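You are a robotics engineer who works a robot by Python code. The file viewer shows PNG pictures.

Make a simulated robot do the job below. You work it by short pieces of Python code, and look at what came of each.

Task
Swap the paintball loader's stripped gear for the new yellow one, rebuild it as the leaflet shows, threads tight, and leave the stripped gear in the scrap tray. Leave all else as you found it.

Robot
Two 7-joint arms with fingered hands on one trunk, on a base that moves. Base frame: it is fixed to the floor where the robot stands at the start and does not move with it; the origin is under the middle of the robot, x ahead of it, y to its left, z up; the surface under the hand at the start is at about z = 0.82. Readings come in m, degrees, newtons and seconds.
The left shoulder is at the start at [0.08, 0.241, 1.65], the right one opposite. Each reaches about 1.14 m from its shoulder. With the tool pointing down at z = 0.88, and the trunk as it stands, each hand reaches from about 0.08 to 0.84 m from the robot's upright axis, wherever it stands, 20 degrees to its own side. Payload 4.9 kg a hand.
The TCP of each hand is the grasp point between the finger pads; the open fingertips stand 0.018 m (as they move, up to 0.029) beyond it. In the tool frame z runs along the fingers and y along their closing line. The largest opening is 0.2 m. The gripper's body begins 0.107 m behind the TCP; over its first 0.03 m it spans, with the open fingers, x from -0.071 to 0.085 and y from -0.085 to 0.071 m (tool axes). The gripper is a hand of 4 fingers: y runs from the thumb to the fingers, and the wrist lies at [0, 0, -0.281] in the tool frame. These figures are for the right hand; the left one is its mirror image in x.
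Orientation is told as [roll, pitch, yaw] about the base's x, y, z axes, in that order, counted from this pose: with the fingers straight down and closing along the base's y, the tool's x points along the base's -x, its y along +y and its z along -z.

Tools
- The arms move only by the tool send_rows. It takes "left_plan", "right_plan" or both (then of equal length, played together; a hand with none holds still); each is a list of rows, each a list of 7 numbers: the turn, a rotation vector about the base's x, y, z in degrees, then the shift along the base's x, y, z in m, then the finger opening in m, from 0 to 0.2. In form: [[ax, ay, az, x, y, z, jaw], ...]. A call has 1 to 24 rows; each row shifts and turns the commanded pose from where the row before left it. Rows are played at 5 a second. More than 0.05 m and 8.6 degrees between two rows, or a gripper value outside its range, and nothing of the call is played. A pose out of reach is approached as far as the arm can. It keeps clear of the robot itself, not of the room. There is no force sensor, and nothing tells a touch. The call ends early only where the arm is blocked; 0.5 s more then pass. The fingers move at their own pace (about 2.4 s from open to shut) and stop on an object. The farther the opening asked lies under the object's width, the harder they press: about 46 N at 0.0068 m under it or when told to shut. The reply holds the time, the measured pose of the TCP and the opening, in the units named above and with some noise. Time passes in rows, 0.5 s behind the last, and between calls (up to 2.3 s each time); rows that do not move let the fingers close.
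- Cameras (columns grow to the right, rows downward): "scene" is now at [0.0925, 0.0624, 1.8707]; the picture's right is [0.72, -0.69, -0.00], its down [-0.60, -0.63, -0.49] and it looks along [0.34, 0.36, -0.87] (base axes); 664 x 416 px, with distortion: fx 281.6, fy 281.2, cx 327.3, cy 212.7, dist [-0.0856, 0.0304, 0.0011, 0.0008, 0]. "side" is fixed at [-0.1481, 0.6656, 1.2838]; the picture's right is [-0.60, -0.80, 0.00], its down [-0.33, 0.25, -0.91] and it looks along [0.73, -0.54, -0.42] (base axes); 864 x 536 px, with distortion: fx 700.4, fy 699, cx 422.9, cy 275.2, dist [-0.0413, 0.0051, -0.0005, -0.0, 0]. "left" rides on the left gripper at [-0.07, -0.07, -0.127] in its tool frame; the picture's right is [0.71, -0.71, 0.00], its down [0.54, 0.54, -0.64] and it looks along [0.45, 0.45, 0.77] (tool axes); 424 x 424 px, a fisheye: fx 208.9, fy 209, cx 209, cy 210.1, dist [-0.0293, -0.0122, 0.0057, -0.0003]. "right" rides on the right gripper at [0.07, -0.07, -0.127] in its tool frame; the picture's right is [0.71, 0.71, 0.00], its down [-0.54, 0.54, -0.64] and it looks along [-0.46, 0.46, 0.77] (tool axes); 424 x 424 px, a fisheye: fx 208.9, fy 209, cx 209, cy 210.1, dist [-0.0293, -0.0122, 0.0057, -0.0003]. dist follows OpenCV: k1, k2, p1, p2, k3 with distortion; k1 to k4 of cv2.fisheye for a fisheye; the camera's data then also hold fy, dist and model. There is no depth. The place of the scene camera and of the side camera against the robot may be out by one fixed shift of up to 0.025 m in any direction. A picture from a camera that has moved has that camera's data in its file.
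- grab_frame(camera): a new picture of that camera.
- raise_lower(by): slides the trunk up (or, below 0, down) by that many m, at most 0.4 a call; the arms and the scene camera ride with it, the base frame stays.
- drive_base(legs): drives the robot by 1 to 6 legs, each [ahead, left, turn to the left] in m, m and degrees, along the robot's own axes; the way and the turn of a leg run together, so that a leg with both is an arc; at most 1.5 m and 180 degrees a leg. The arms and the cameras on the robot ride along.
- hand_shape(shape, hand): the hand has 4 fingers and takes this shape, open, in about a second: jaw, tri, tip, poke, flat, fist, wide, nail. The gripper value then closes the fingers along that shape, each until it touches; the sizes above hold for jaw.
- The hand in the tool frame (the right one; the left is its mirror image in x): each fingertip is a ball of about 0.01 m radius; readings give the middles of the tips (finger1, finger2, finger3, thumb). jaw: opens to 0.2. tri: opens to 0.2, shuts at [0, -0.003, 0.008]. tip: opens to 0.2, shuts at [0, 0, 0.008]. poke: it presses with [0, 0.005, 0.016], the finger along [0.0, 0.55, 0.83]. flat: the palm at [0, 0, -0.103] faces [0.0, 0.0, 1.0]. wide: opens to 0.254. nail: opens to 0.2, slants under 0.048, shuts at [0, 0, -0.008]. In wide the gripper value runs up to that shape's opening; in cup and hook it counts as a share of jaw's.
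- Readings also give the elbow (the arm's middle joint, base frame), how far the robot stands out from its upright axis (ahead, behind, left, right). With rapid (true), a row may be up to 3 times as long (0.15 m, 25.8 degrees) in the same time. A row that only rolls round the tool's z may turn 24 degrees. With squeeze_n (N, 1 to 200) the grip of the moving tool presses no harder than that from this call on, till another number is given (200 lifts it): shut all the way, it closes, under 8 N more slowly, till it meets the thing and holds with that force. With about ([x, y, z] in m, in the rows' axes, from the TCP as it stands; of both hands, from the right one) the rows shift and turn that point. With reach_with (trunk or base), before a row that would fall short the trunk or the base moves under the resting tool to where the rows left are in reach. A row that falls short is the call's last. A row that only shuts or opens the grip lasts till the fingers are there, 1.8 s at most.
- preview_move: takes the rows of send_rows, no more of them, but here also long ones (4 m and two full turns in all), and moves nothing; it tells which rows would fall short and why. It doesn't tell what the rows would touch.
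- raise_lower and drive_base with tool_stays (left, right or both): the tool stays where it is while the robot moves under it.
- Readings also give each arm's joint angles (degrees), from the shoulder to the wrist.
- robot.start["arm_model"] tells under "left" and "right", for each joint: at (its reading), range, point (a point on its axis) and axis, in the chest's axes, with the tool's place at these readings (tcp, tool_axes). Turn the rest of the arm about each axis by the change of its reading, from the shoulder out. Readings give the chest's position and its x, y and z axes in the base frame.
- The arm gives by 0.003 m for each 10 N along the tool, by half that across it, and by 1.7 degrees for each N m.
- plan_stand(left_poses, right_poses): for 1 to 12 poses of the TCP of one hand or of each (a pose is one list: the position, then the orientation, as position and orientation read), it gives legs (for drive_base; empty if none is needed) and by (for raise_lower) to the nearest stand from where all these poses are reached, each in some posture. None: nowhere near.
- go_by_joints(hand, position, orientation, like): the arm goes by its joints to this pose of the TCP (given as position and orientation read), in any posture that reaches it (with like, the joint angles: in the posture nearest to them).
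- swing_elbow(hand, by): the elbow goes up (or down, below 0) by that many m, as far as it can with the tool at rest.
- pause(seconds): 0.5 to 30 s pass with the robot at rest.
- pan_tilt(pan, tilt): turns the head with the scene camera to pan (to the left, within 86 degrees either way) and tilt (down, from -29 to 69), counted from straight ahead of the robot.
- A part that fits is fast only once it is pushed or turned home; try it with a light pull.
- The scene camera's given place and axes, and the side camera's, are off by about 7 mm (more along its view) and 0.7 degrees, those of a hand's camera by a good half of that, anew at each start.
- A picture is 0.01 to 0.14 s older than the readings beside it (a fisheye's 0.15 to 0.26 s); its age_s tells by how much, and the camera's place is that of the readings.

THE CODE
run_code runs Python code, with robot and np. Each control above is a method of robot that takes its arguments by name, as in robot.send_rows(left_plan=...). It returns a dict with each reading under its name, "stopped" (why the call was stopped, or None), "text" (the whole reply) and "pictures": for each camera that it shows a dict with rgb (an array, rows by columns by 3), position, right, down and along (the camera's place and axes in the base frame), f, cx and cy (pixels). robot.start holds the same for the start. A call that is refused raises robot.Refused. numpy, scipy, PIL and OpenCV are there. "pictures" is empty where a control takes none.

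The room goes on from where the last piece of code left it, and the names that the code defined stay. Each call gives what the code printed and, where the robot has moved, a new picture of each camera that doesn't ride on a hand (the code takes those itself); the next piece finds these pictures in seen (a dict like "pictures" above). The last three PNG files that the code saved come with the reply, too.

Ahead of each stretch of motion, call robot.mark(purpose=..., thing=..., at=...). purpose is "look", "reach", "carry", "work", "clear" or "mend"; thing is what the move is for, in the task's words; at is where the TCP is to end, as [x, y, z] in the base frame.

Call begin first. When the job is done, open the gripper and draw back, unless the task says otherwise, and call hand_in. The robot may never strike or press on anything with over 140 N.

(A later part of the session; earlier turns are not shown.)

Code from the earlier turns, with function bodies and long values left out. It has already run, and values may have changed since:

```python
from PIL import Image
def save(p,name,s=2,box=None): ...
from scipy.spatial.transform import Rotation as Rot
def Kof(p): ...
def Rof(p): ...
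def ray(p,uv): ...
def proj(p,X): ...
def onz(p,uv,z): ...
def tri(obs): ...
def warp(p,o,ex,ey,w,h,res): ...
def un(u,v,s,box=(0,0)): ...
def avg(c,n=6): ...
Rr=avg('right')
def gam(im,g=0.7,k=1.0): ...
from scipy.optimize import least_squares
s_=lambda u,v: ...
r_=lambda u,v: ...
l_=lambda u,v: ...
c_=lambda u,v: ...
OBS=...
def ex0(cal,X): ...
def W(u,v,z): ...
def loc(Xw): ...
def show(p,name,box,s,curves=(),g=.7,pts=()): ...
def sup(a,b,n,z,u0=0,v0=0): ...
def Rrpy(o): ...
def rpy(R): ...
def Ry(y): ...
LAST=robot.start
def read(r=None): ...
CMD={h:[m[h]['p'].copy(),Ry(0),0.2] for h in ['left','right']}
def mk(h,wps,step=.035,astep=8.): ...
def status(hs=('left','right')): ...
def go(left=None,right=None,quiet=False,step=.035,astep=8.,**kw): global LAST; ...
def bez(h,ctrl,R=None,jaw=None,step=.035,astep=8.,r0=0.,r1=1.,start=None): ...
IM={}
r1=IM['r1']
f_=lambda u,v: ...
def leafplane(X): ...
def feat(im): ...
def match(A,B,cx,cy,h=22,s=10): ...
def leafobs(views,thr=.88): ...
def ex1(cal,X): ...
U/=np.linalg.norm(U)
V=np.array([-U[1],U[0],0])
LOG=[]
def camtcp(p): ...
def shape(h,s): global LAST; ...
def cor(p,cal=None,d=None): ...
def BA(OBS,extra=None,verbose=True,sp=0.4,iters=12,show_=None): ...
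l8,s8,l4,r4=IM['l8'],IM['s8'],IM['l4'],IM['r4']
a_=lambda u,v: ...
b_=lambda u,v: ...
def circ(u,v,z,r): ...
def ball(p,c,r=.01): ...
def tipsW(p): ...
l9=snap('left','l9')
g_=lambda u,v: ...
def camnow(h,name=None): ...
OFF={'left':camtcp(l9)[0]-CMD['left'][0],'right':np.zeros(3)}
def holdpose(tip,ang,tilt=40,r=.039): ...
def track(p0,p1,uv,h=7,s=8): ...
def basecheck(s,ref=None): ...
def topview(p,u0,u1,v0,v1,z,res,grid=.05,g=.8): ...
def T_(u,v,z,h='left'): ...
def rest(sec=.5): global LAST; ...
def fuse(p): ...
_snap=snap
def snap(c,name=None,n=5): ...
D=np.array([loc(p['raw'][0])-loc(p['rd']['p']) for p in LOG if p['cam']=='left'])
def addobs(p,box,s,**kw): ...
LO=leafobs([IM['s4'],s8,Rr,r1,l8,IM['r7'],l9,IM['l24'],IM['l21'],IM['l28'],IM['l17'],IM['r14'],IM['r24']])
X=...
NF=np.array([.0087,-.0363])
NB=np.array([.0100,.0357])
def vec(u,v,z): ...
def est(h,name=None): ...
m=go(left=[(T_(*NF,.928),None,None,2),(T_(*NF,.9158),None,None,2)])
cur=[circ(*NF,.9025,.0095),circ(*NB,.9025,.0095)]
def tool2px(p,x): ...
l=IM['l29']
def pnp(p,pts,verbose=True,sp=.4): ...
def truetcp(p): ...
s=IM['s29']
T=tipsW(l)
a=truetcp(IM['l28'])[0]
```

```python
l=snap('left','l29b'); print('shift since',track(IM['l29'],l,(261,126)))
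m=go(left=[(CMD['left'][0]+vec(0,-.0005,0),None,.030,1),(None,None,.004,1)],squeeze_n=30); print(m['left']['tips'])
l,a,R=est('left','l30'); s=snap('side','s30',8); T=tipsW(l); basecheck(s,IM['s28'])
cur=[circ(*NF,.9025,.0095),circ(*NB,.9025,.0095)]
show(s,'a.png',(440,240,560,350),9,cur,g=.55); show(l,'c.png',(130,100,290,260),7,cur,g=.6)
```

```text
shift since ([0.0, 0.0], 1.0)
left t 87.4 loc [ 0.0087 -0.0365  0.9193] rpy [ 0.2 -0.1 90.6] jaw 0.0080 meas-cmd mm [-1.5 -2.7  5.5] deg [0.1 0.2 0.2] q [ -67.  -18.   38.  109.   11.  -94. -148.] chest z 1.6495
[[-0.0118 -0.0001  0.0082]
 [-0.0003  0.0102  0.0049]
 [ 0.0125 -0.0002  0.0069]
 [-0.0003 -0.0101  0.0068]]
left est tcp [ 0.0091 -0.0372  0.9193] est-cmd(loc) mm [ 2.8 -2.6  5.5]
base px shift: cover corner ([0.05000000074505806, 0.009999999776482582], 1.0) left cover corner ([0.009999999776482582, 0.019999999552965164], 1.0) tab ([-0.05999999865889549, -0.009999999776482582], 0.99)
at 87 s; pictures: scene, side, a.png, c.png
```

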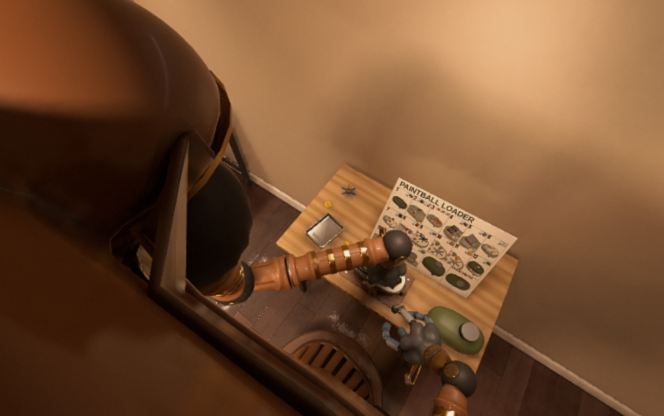

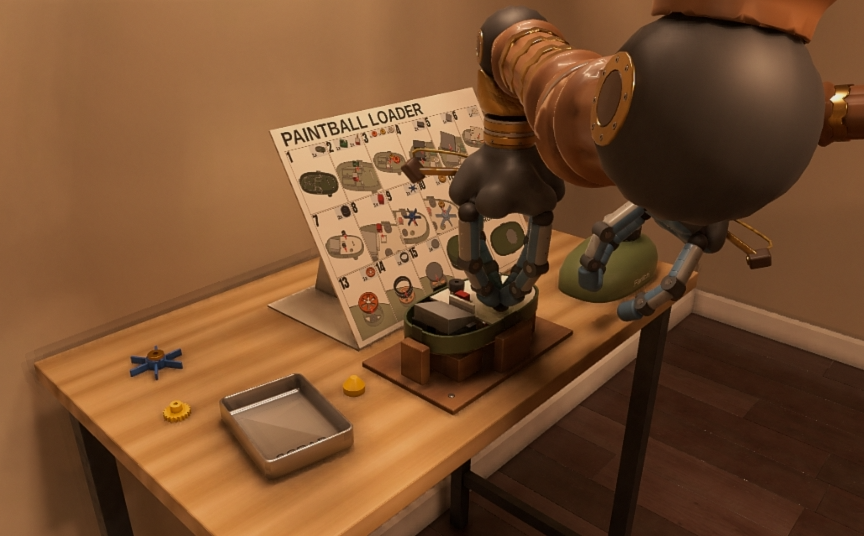

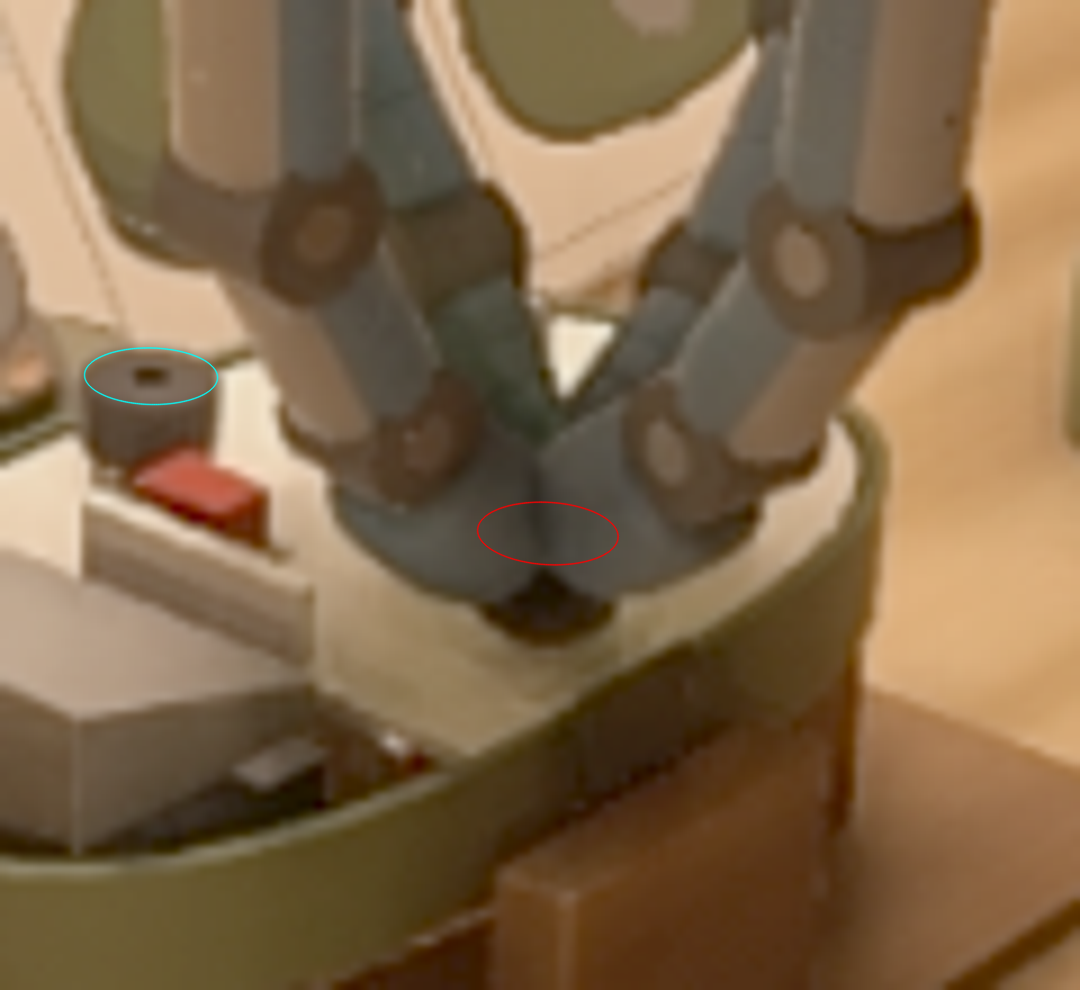

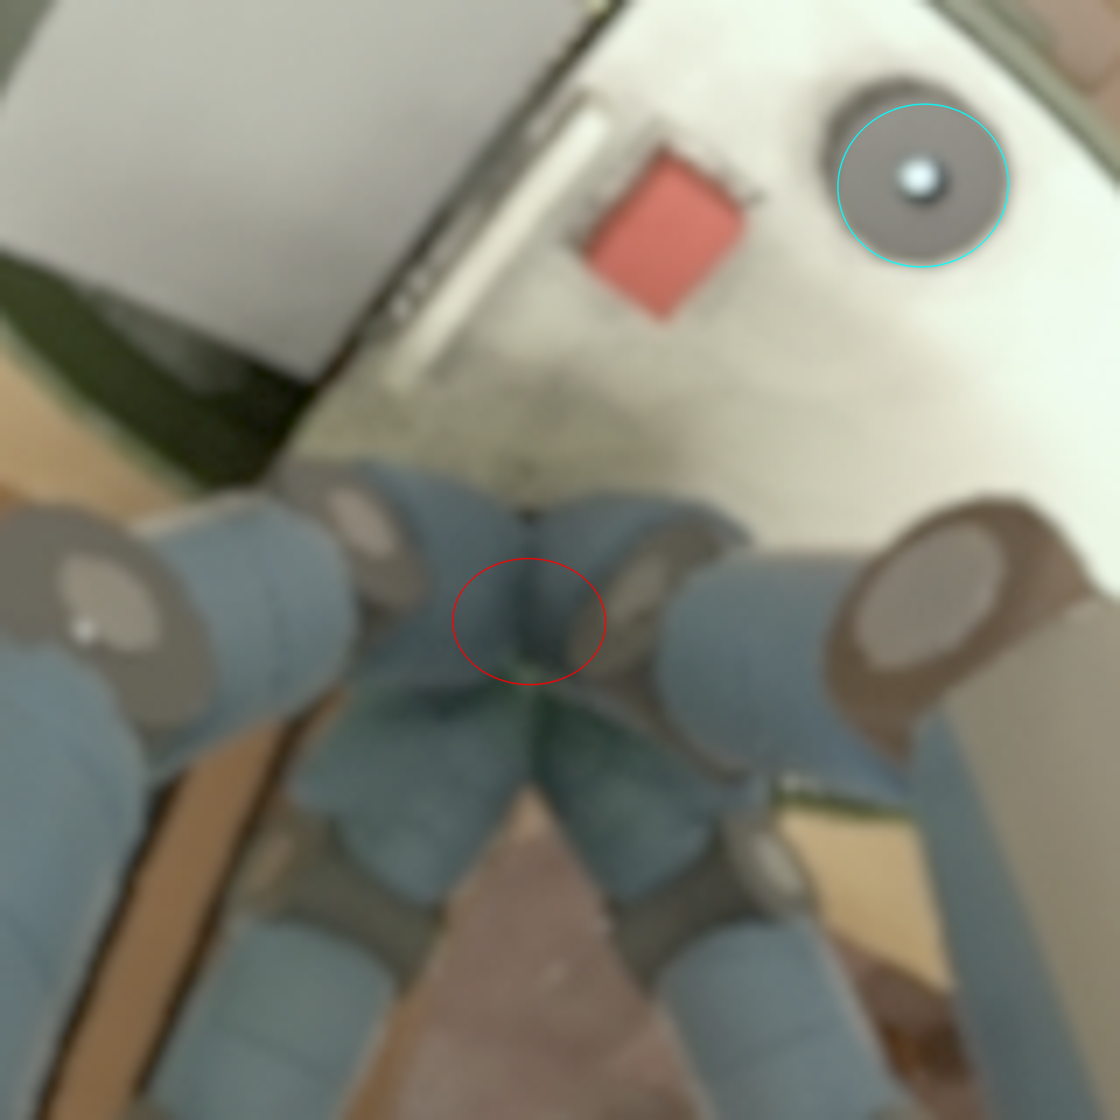

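```python
def yaw_of(h): 
    return rpy(CMD[h][1])[2]
def roll(deg,dz=0.,jaw=None,h='left',rate=22.,dxy=np.zeros(3)):
    n=int(np.ceil(abs(deg)/rate)); p,R,j=CMD[h]; out=[]
    for i in range(1,n+1): out.append((p+(np.array([0,0,dz])+dxy)*i/n,Rot.from_rotvec([0,0,deg*i/n],degrees=True).as_matrix()@R,j if jaw is None else jaw,1))
    return out
robot.mark(purpose='work',thing='front thumb nut: unscrew it',at=CMD['left'][0].tolist())
m=go(left=roll(88)); print(m['left']['tips']); l,a,R=est('left','l31'); s=snap('side','s31',8); basecheck(s,IM['s28'])
show(s,'a.png',(440,240,560,350),9,cur,g=.55); show(l,'c.png',(130,100,290,260),7,cur,g=.6)
```

```text
left t 88.7 loc [ 0.0067 -0.0347  0.9206] rpy [ -0.4  -0.1 178.4] jaw 0.0060 meas-cmd mm [-0.1 -0.5  6.8] deg [ 0.4  0.1 -0. ] q [-46. -15.  24. 109.   6. -95. -68.] chest z 1.6495
[[-0.012  -0.0042  0.0081]
 [-0.0015  0.0062  0.0039]
 [ 0.0113 -0.0002  0.0071]
 [ 0.0001 -0.0099  0.007 ]]
left est tcp [ 0.0076 -0.0349  0.92  ] est-cmd(loc) mm [ 1.3 -0.3  6.2]
base px shift: cover corner ([1.840000033378601, 0.5799999833106995], 0.99) left cover corner ([0.8999999761581421, 0.699999988079071], 0.98) tab ([1.1399999856948853, 0.46000000834465027], 0.96)
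at 89 s; pictures: scene, side, a.png, c.png
```

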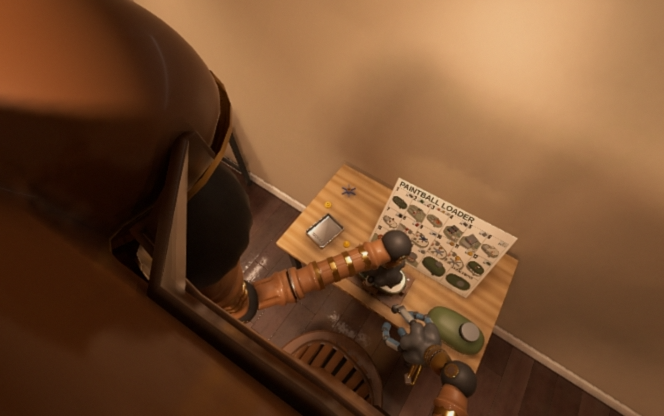

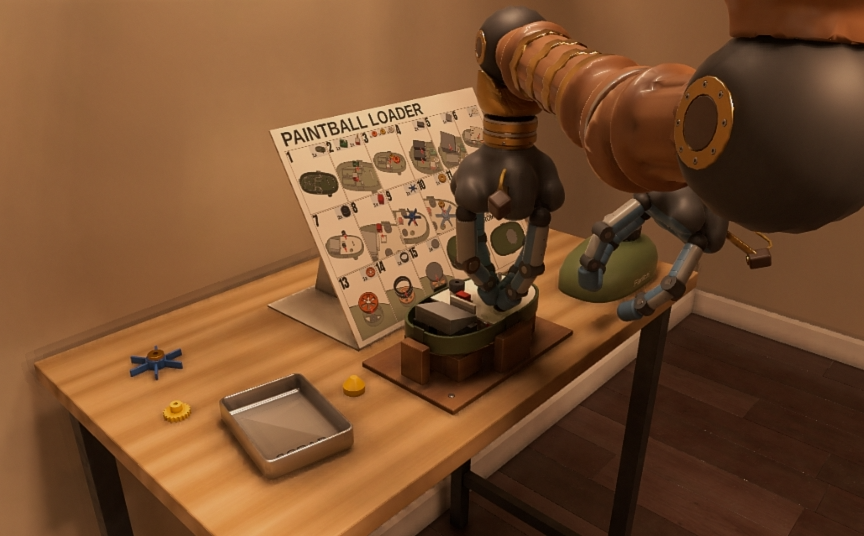

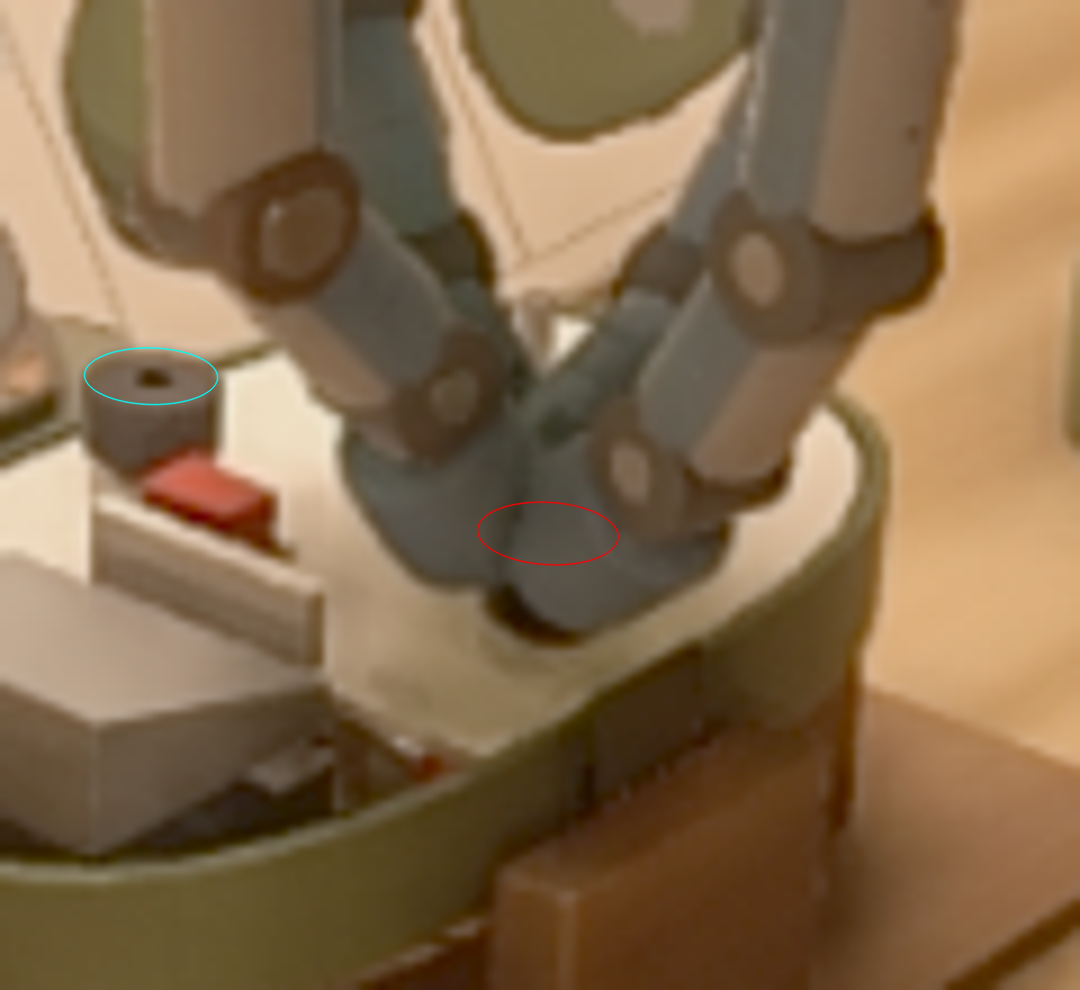

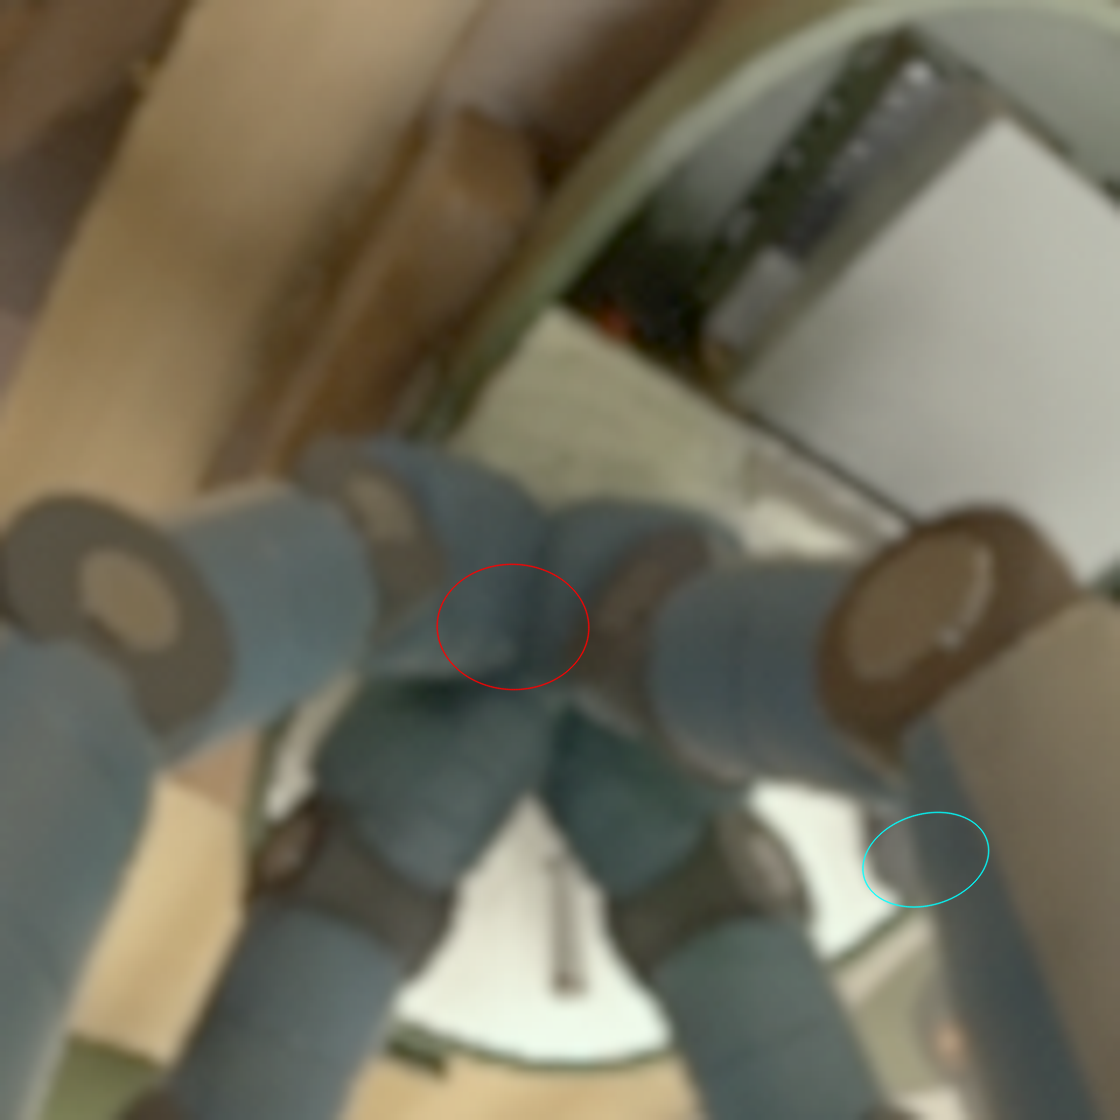

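```python
robot.mark(purpose='mend',thing='front thumb nut: grip it lower',at=T_(*NF,.9115).tolist())
c=CMD['left'][0].copy()
m=go(left=[(c+[0,0,.003],None,.02,1),(c+[0,0,.002],None,.034,1),(None,None,.034,2)]); print(m['left']['tips'])
l,a,R=est('left','l32'); s=snap('side','s32',8); basecheck(s,IM['s28']); print('nutF px',track(IM['s29'],s,(500,302),6),'nutB',track(IM['s30'],s,(456,283),5)); T=tipsW(l)
show(s,'a.png',(440,240,560,350),9,cur,g=.55); show(l,'c.png',(130,100,290,260),7,cur+[ball(l,x) for x in T],g=.6)
```

```text
left t 90.4 loc [ 0.0081 -0.0353  0.9187] rpy [ -0.2  -0.1 178.4] jaw 0.0334 meas-cmd mm [-0.4 -1.9  2.9] deg [ 0.2  0.1 -0. ] q [-49. -15.  25. 108.   6. -94. -67.] chest z 1.6489
[[-0.0266 -0.0003  0.0077]
 [-0.0003  0.0275  0.008 ]
 [ 0.0269 -0.0001  0.0081]
 [ 0.0005 -0.0271  0.0092]]
left est tcp [ 0.009  -0.0348  0.9178] est-cmd(loc) mm [ 2.7 -0.2  2. ]
base px shift: cover corner ([1.4800000190734863, 0.5], 0.99) left cover corner ([0.9200000166893005, 0.6700000166893005], 0.98) tab ([1.149999976158142, 0.46000000834465027], 0.91)
nutF px ([0.41999998688697815, -0.07999999821186066], 0.81) nutB ([0.23999999463558197, 0.3400000035762787], 0.9)
at 90 s; pictures: scene, side, a.png, c.png
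```

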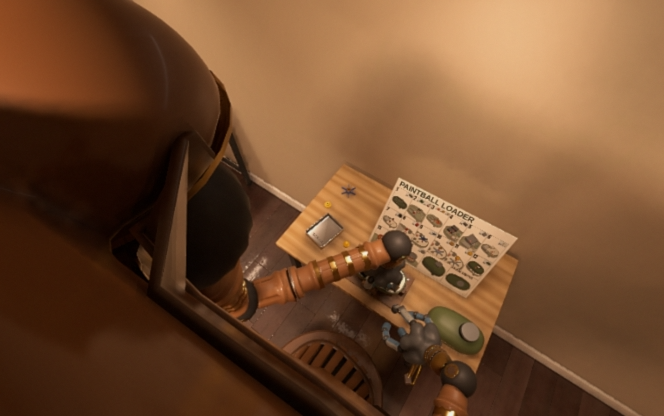

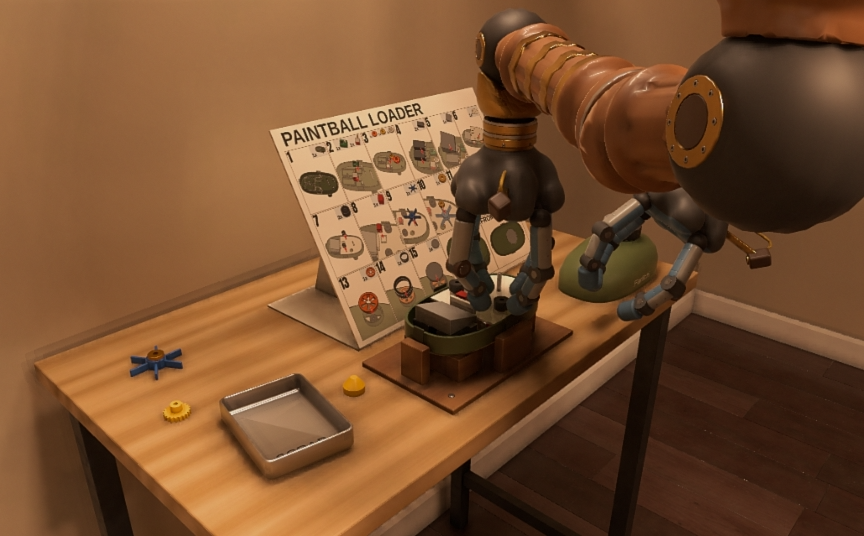

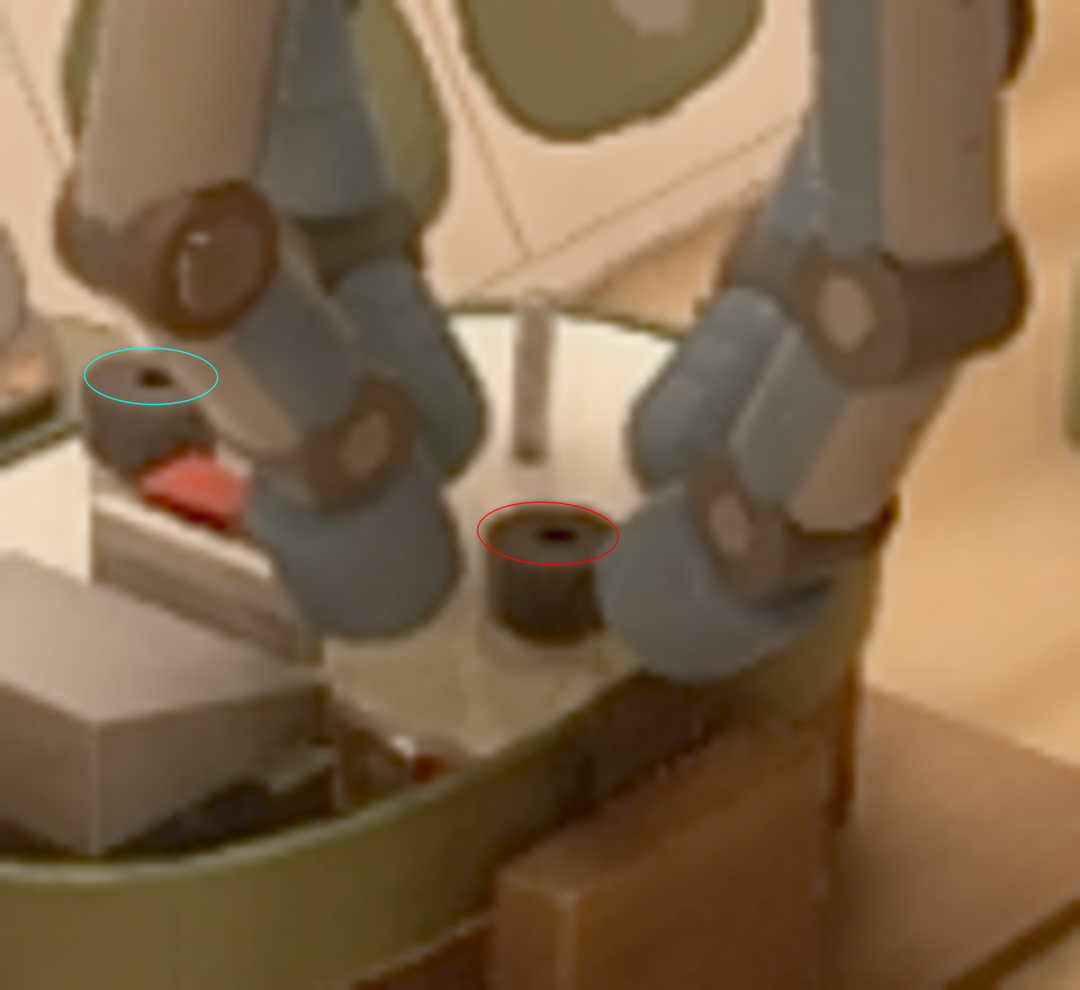

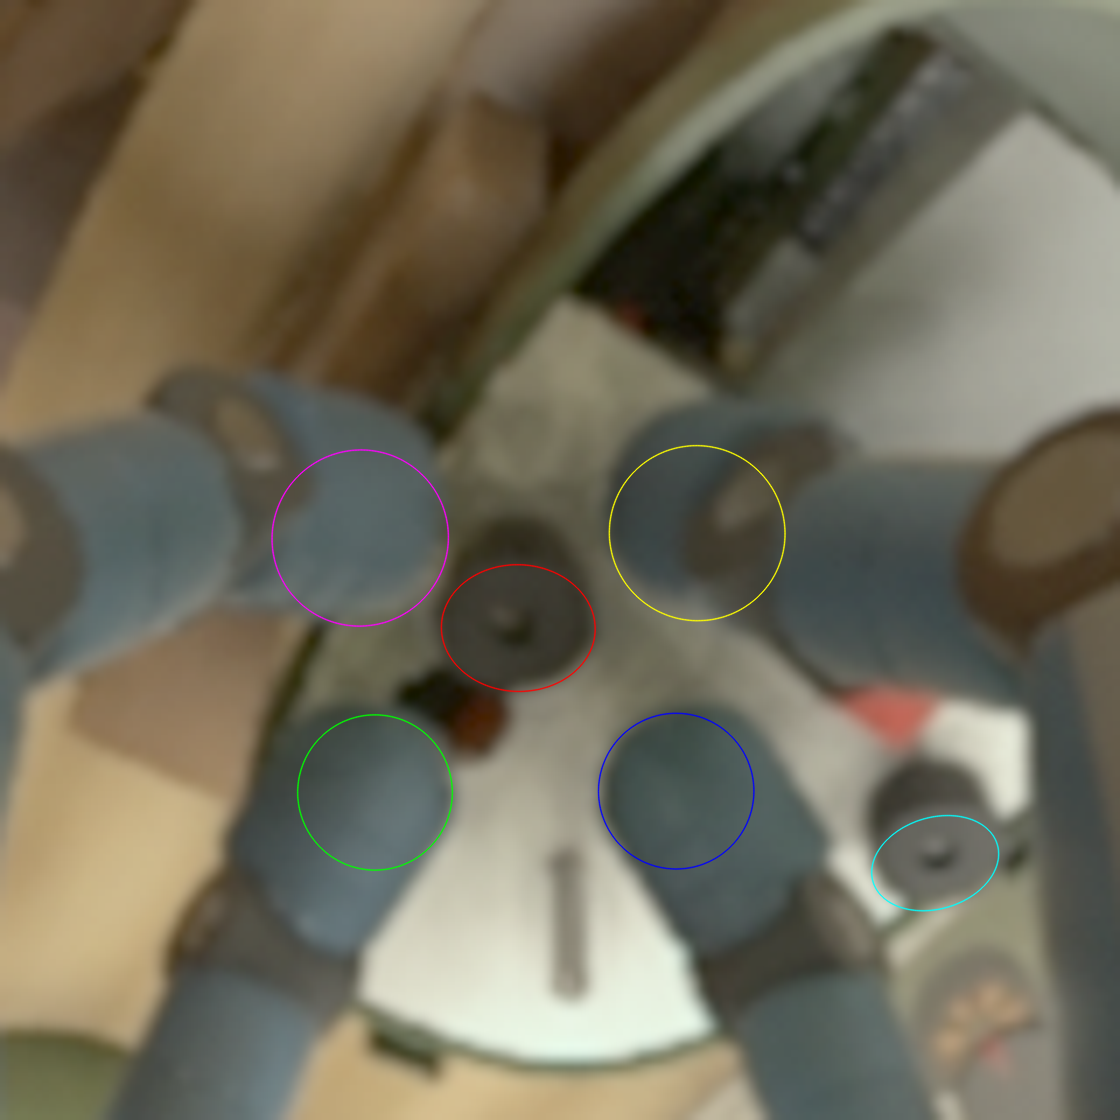

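```python
c=CMD['left'][0].copy()
m=go(left=[(c+vec(0,-.0021,-.0068),None,None,2),(None,None,.008,1)],squeeze_n=30); print(m['left']['tips'])
l,a,R=est('left','l33'); s=snap('side','s33',8); basecheck(s,IM['s32'])
show(s,'a.png',(440,240,560,350),9,cur,g=.55); show(l,'c.png',(130,100,290,260),7,cur,g=.6)
```

```text
left t 92.2 loc [ 0.0079 -0.038   0.9097] rpy [ -0.2   0.  178.4] jaw 0.0160 meas-cmd mm [-1.  -1.8  0.7] deg [ 0.2 -0.  -0. ] q [-49. -16.  25. 108.   6. -93. -67.] chest z 1.6489
[[-0.0159  0.0004  0.0064]
 [-0.0012  0.0159  0.0079]
 [ 0.0164 -0.0003  0.0068]
 [-0.0004 -0.0157  0.0073]]
left est tcp [ 0.0089 -0.0371  0.9094] est-cmd(loc) mm [ 2.6 -0.4  0.4]
base px shift: cover corner ([0.1599999964237213, 0.019999999552965164], 1.0) left cover corner ([-0.05999999865889549, -0.029999999329447746], 1.0) tab ([-0.11999999731779099, 0.0], 0.96)
at 92 s; pictures: scene, side, a.png, c.png
```

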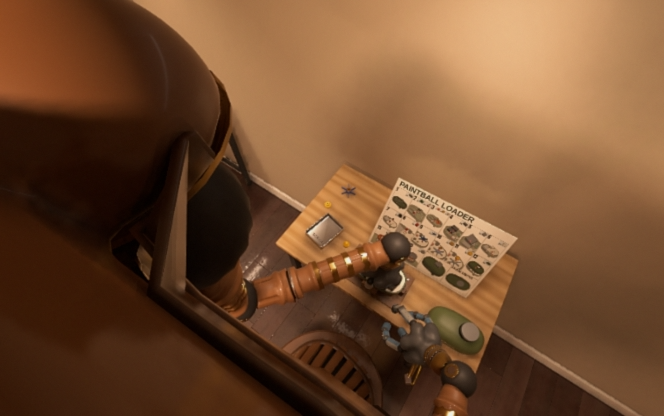

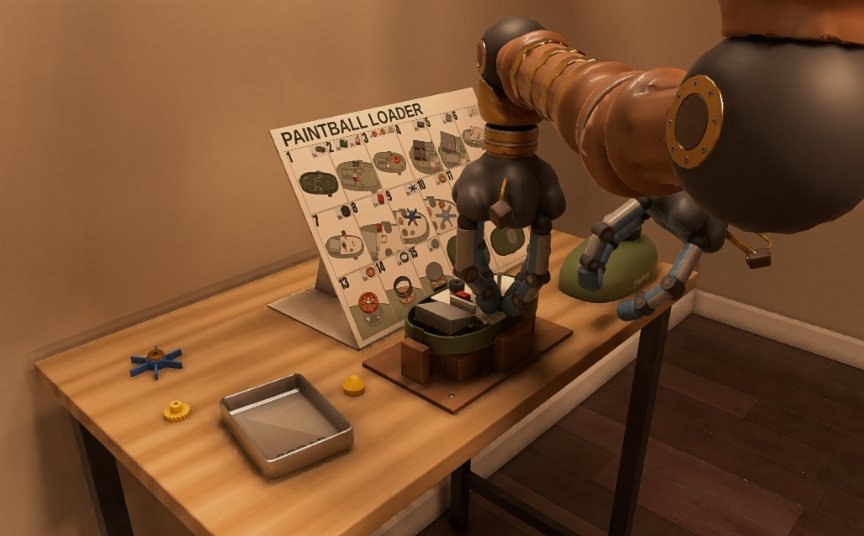

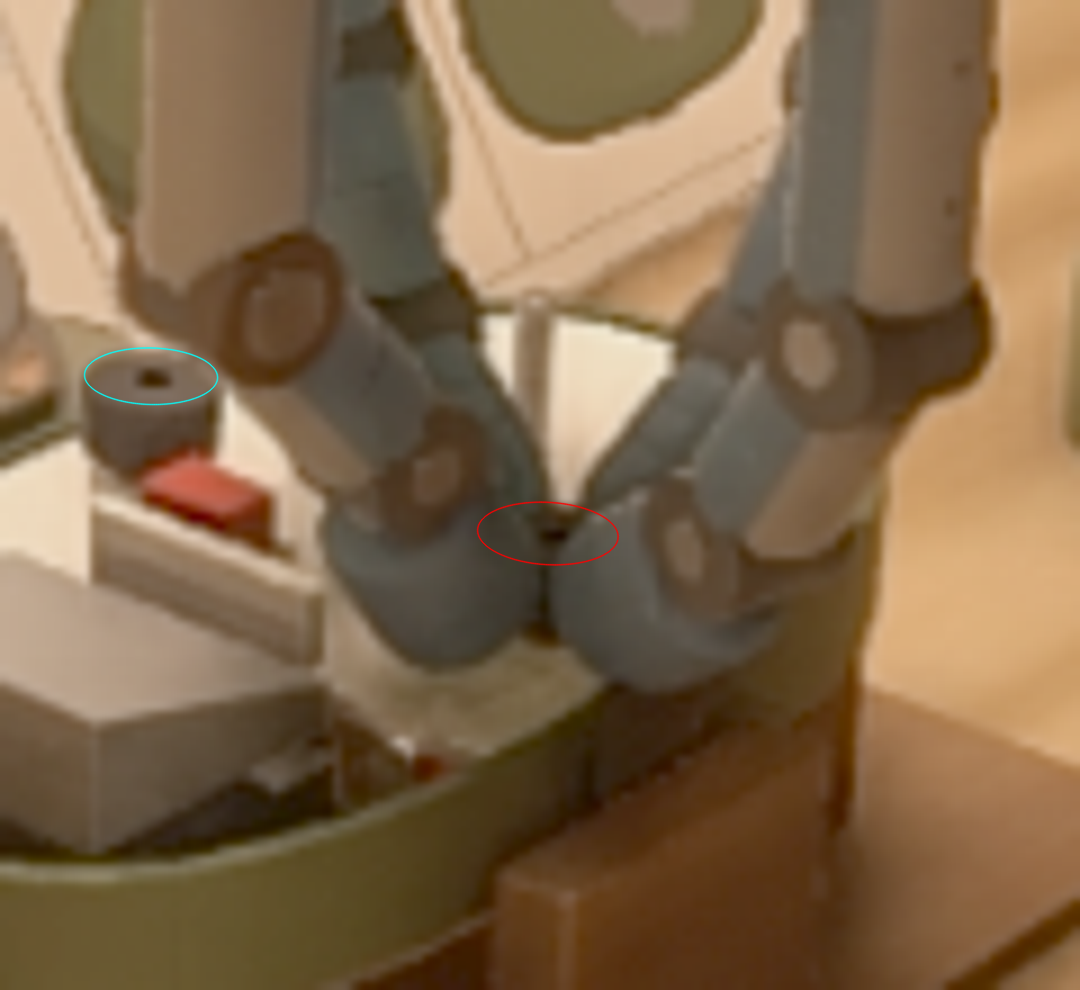

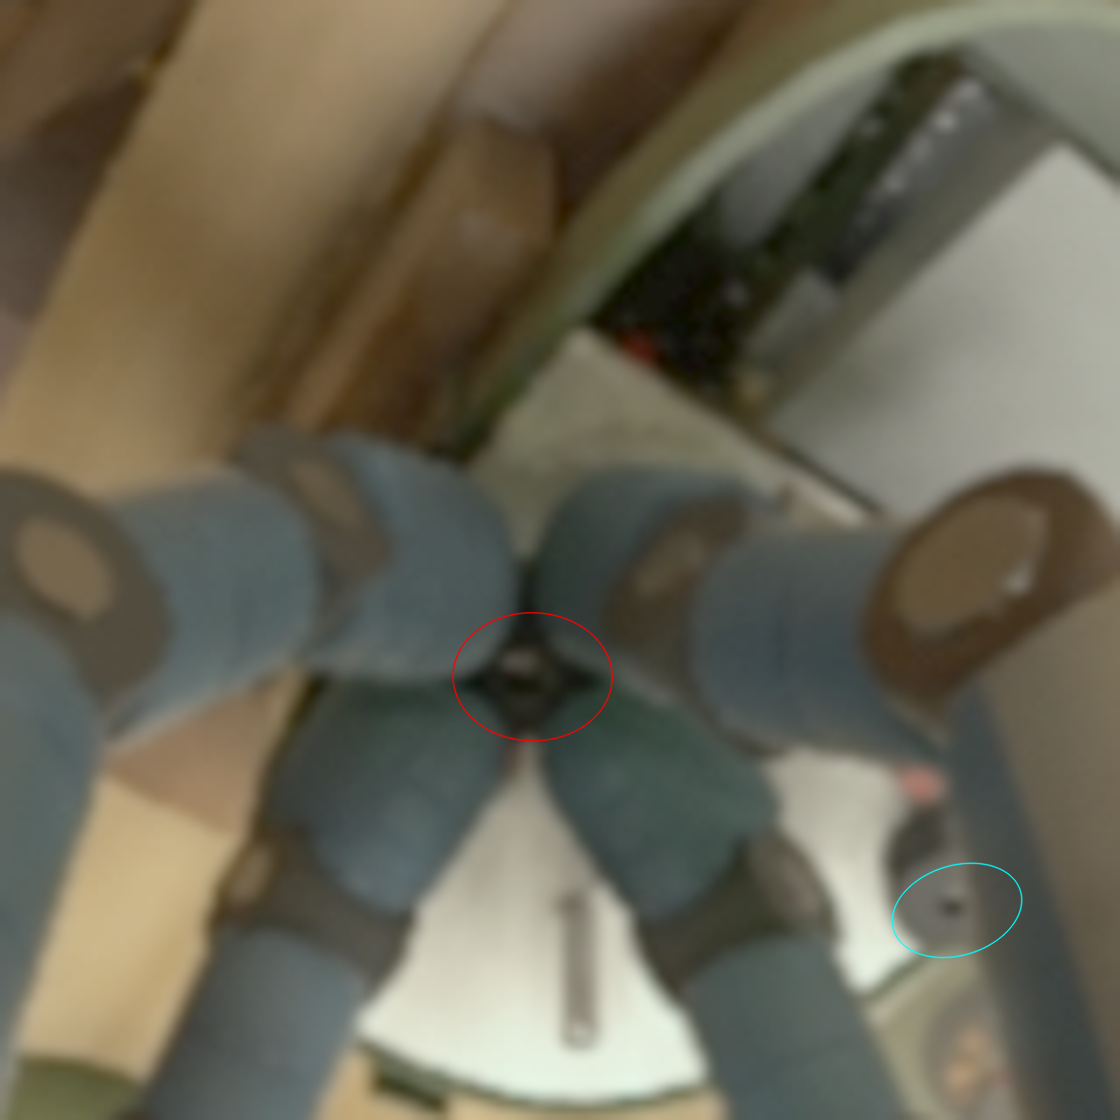

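```python
robot.mark(purpose='work',thing='front thumb nut: unscrew it',at=CMD['left'][0].tolist())
m=go(left=roll(220,dz=.001)+[(None,None,None,1)]); print(m['left']['tips']); print([x for x in LAST['text'].split('\n') if 'allow' in x]); l,a,R=est('left','l34'); s=snap('side','s34',8); basecheck(s,IM['s33'])
print('hole',track(IM['s33'],s,(501,299),2,4))
show(s,'a.png',(440,240,560,350),9,cur,g=.55); show(l,'c.png',(130,100,290,260),7,cur,g=.6)
```

```text
left t 94.8 loc [ 0.0078 -0.0375  0.911 ] rpy [ 0.1 -0.2 38.9] jaw 0.0156 meas-cmd mm [-0.5 -1.6  1. ] deg [ 0.2 -0.1  0.5] q [-11. -14.  -4. 108.  -1. -94. 144.] chest z 1.6491
[[-0.0159  0.0004  0.0064]
 [-0.0012  0.0159  0.0079]
 [ 0.0164 -0.0003  0.0068]
 [-0.0004 -0.0157  0.0073]]
["left joints allow a turn about the tool's z of: [350.0, -30.0]"]
left est tcp [ 0.0083 -0.038   0.9102] est-cmd(loc) mm [ 2.  -1.3  0.2]
base px shift: cover corner ([-0.20000000298023224, 0.4399999976158142], 0.98) left cover corner ([-0.3100000023841858, 0.5], 0.99) tab ([0.3400000035762787, 0.18000000715255737], 0.84)
hole (None, 0)
at 95 s; pictures: scene, side, a.png, c.png
```

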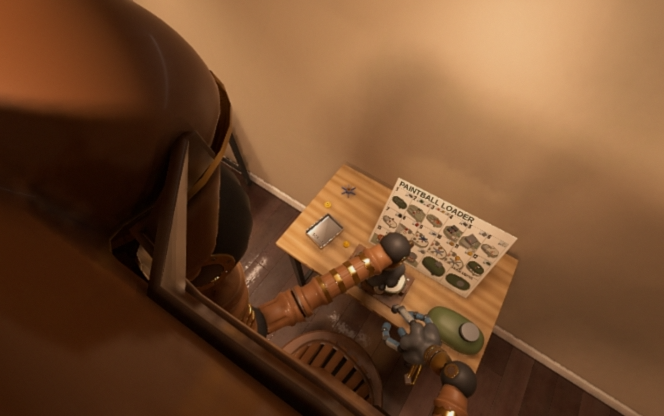

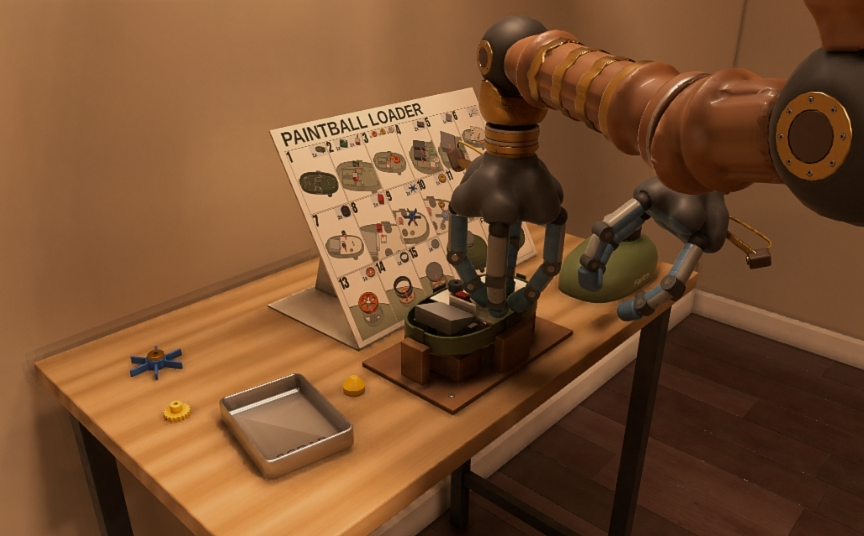

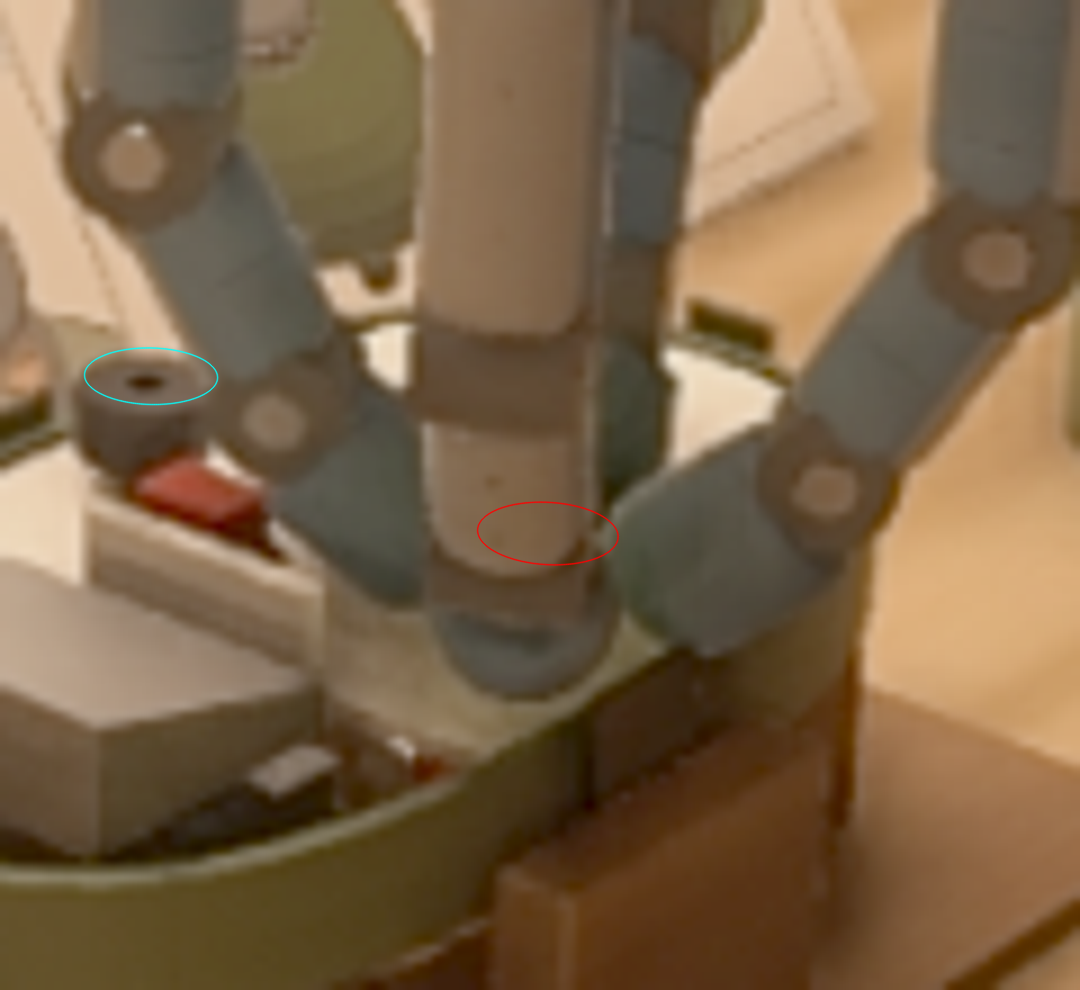

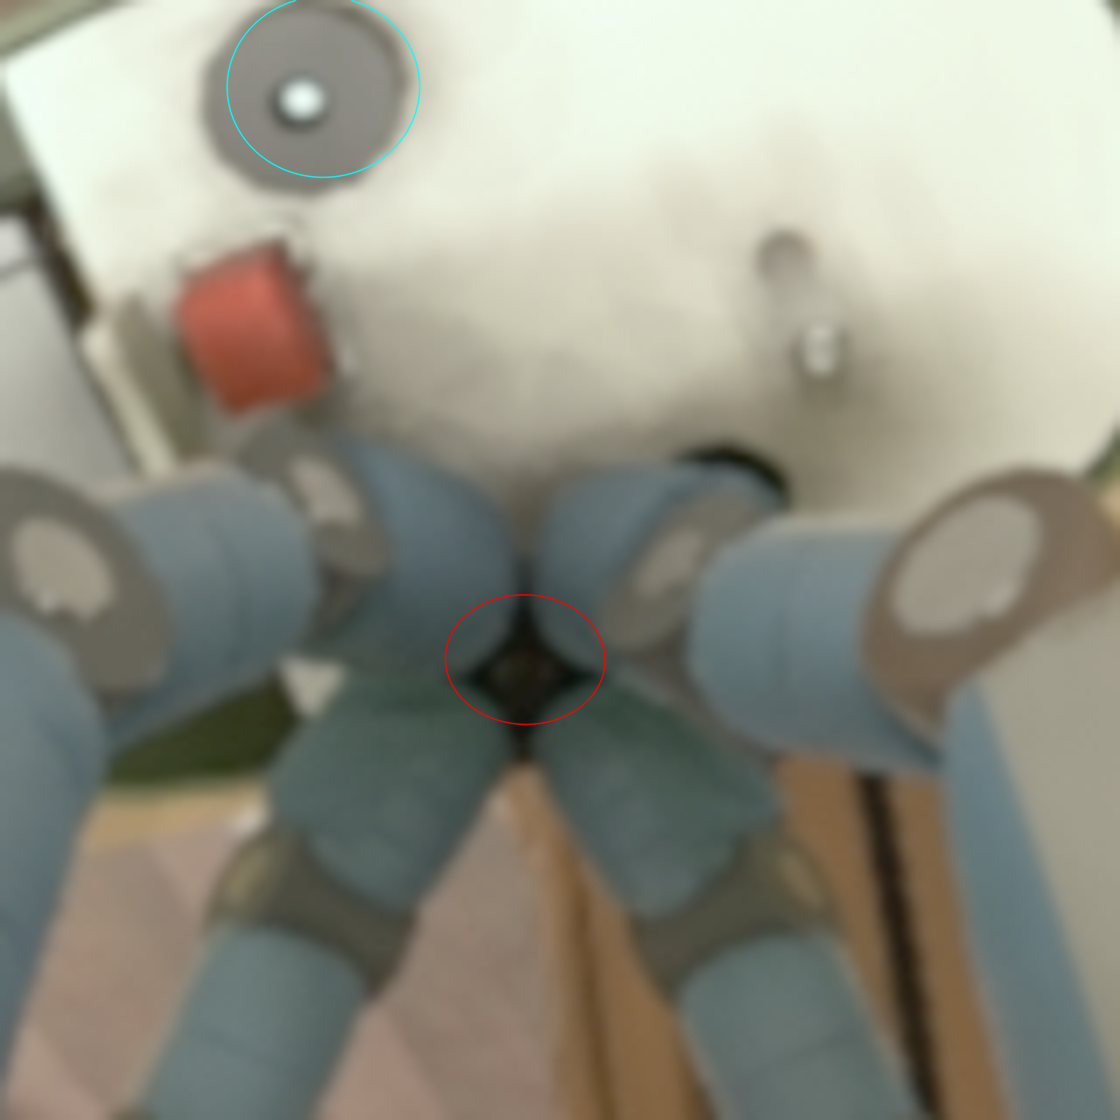

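```python
def rewind(deg,jaw=.027,lift=.004,dz=0.,dxy=np.zeros(3),h='left'):
    p,R,j=CMD[h]; n=int(np.ceil(abs(deg)/23.5)); out=[(p,R,jaw,1)]
    for i in range(1,n+1):
        z=lift*min(1,i/1.5,(n-i)/1.5)+dz*i/n
        out.append((p+np.array([0,0,z])+dxy*i/n,Rot.from_rotvec([0,0,deg*i/n],degrees=True).as_matrix()@R,jaw,1))
    return out
m=go(left=rewind(-305,dxy=vec(-.0004,.0006,0))+[(None,None,None,1)]); print(m['left']['tips'])
l,a,R=est('left','l35'); s=snap('side','s35',10); basecheck(s,IM['s33']); T=tipsW(l)
show(s,'a.png',(440,240,560,350),9,cur,g=.55); show(l,'c.png',(130,100,290,260),7,cur+[ball(l,x) for x in T],g=.6)
```

```text
Traceback (most recent call last):
  File "code53", line 8, in <module>
    m=go(left=rewind(-305,dxy=vec(-.0004,.0006,0))+[(None,None,None,1)]); print(m['left']['tips'])
  File "code9", line 34, in go
    LAST=robot.send_rows(**{h+'_plan':v[0][i:i+24] for h,v in pl.items()},**kw)
Refused: row 2 steps farther than a row can; nothing moved
at 95 s; pictures: scene, side
```

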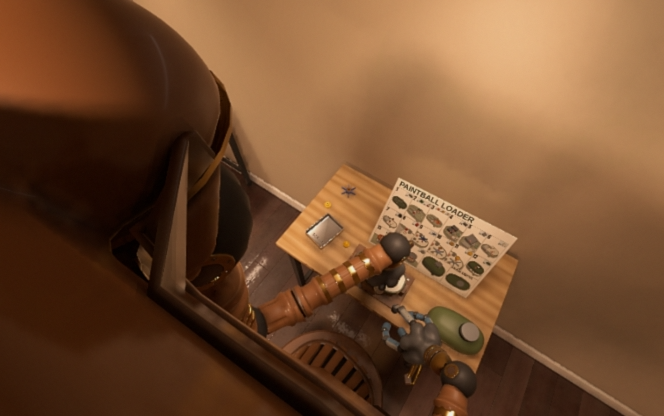

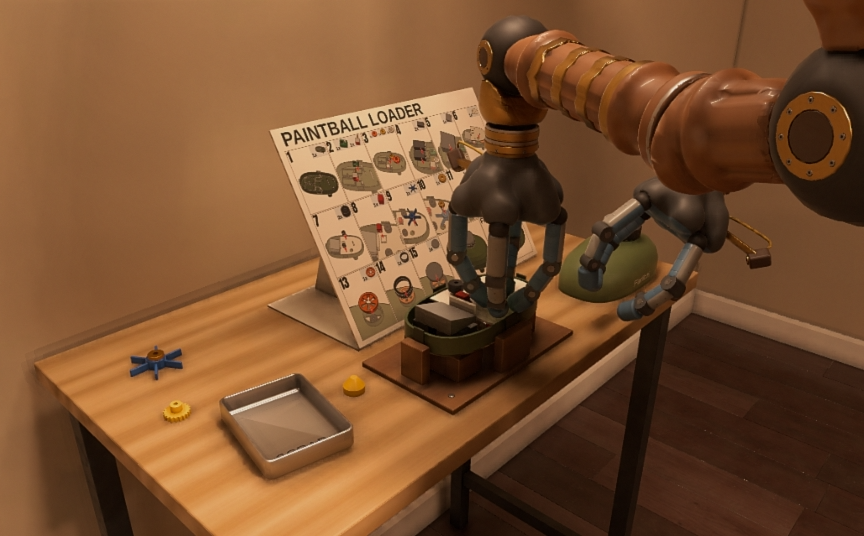

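```python
def rewind(deg,jaw=.027,lift=.004,dz=0.,dxy=np.zeros(3),h='left'):
    p,R,j=CMD[h]; sg=np.sign(deg); rz=lambda a:Rot.from_rotvec([0,0,a],degrees=True).as_matrix()@R
    up=p+np.array([0,0,lift]); mid=abs(deg)-16; n=int(np.ceil(mid/23.5)); out=[(p,R,jaw,1),(up,rz(8*sg),jaw,1)]
    for i in range(1,n+1): out.append((up,rz(sg*(8+mid*i/n)),jaw,1))
    return out+[(p+np.array([0,0,dz])+dxy,rz(deg),jaw,1)]
m=go(left=rewind(-305,dxy=vec(-.0004,.0006,0))+[(None,None,None,1)]); print(m['left']['tips'])
l,a,R=est('left','l35'); s=snap('side','s35',10); basecheck(s,IM['s33']); T=tipsW(l)
show(s,'a.png',(440,240,560,350),9,cur,g=.55); show(l,'c.png',(130,100,290,260),7,cur+[ball(l,x) for x in T],g=.6)
```

```text
left t 99.6 loc [ 0.0091 -0.0376  0.9146] rpy [ 0.2  0.1 93.2] jaw 0.0272 meas-cmd mm [-0.9 -3.4  4.6] deg [-0.1  0.2 -0.2] q [ -65.  -18.   36.  108.   11.  -93. -146.] chest z 1.6491
[[-0.0234  0.0003  0.0081]
 [ 0.0009  0.0225  0.0073]
 [ 0.0229  0.0005  0.0082]
 [ 0.0003 -0.0229  0.0079]]
left est tcp [ 0.0096 -0.0387  0.9138] est-cmd(loc) mm [ 3.7 -2.6  3.8]
base px shift: cover corner ([-0.1899999976158142, 0.5299999713897705], 1.0) left cover corner ([-0.6200000047683716, 0.5099999904632568], 0.99) tab ([0.07999999821186066, 0.3499999940395355], 0.95)
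at 100 s; pictures: scene, side, a.png, c.png
```

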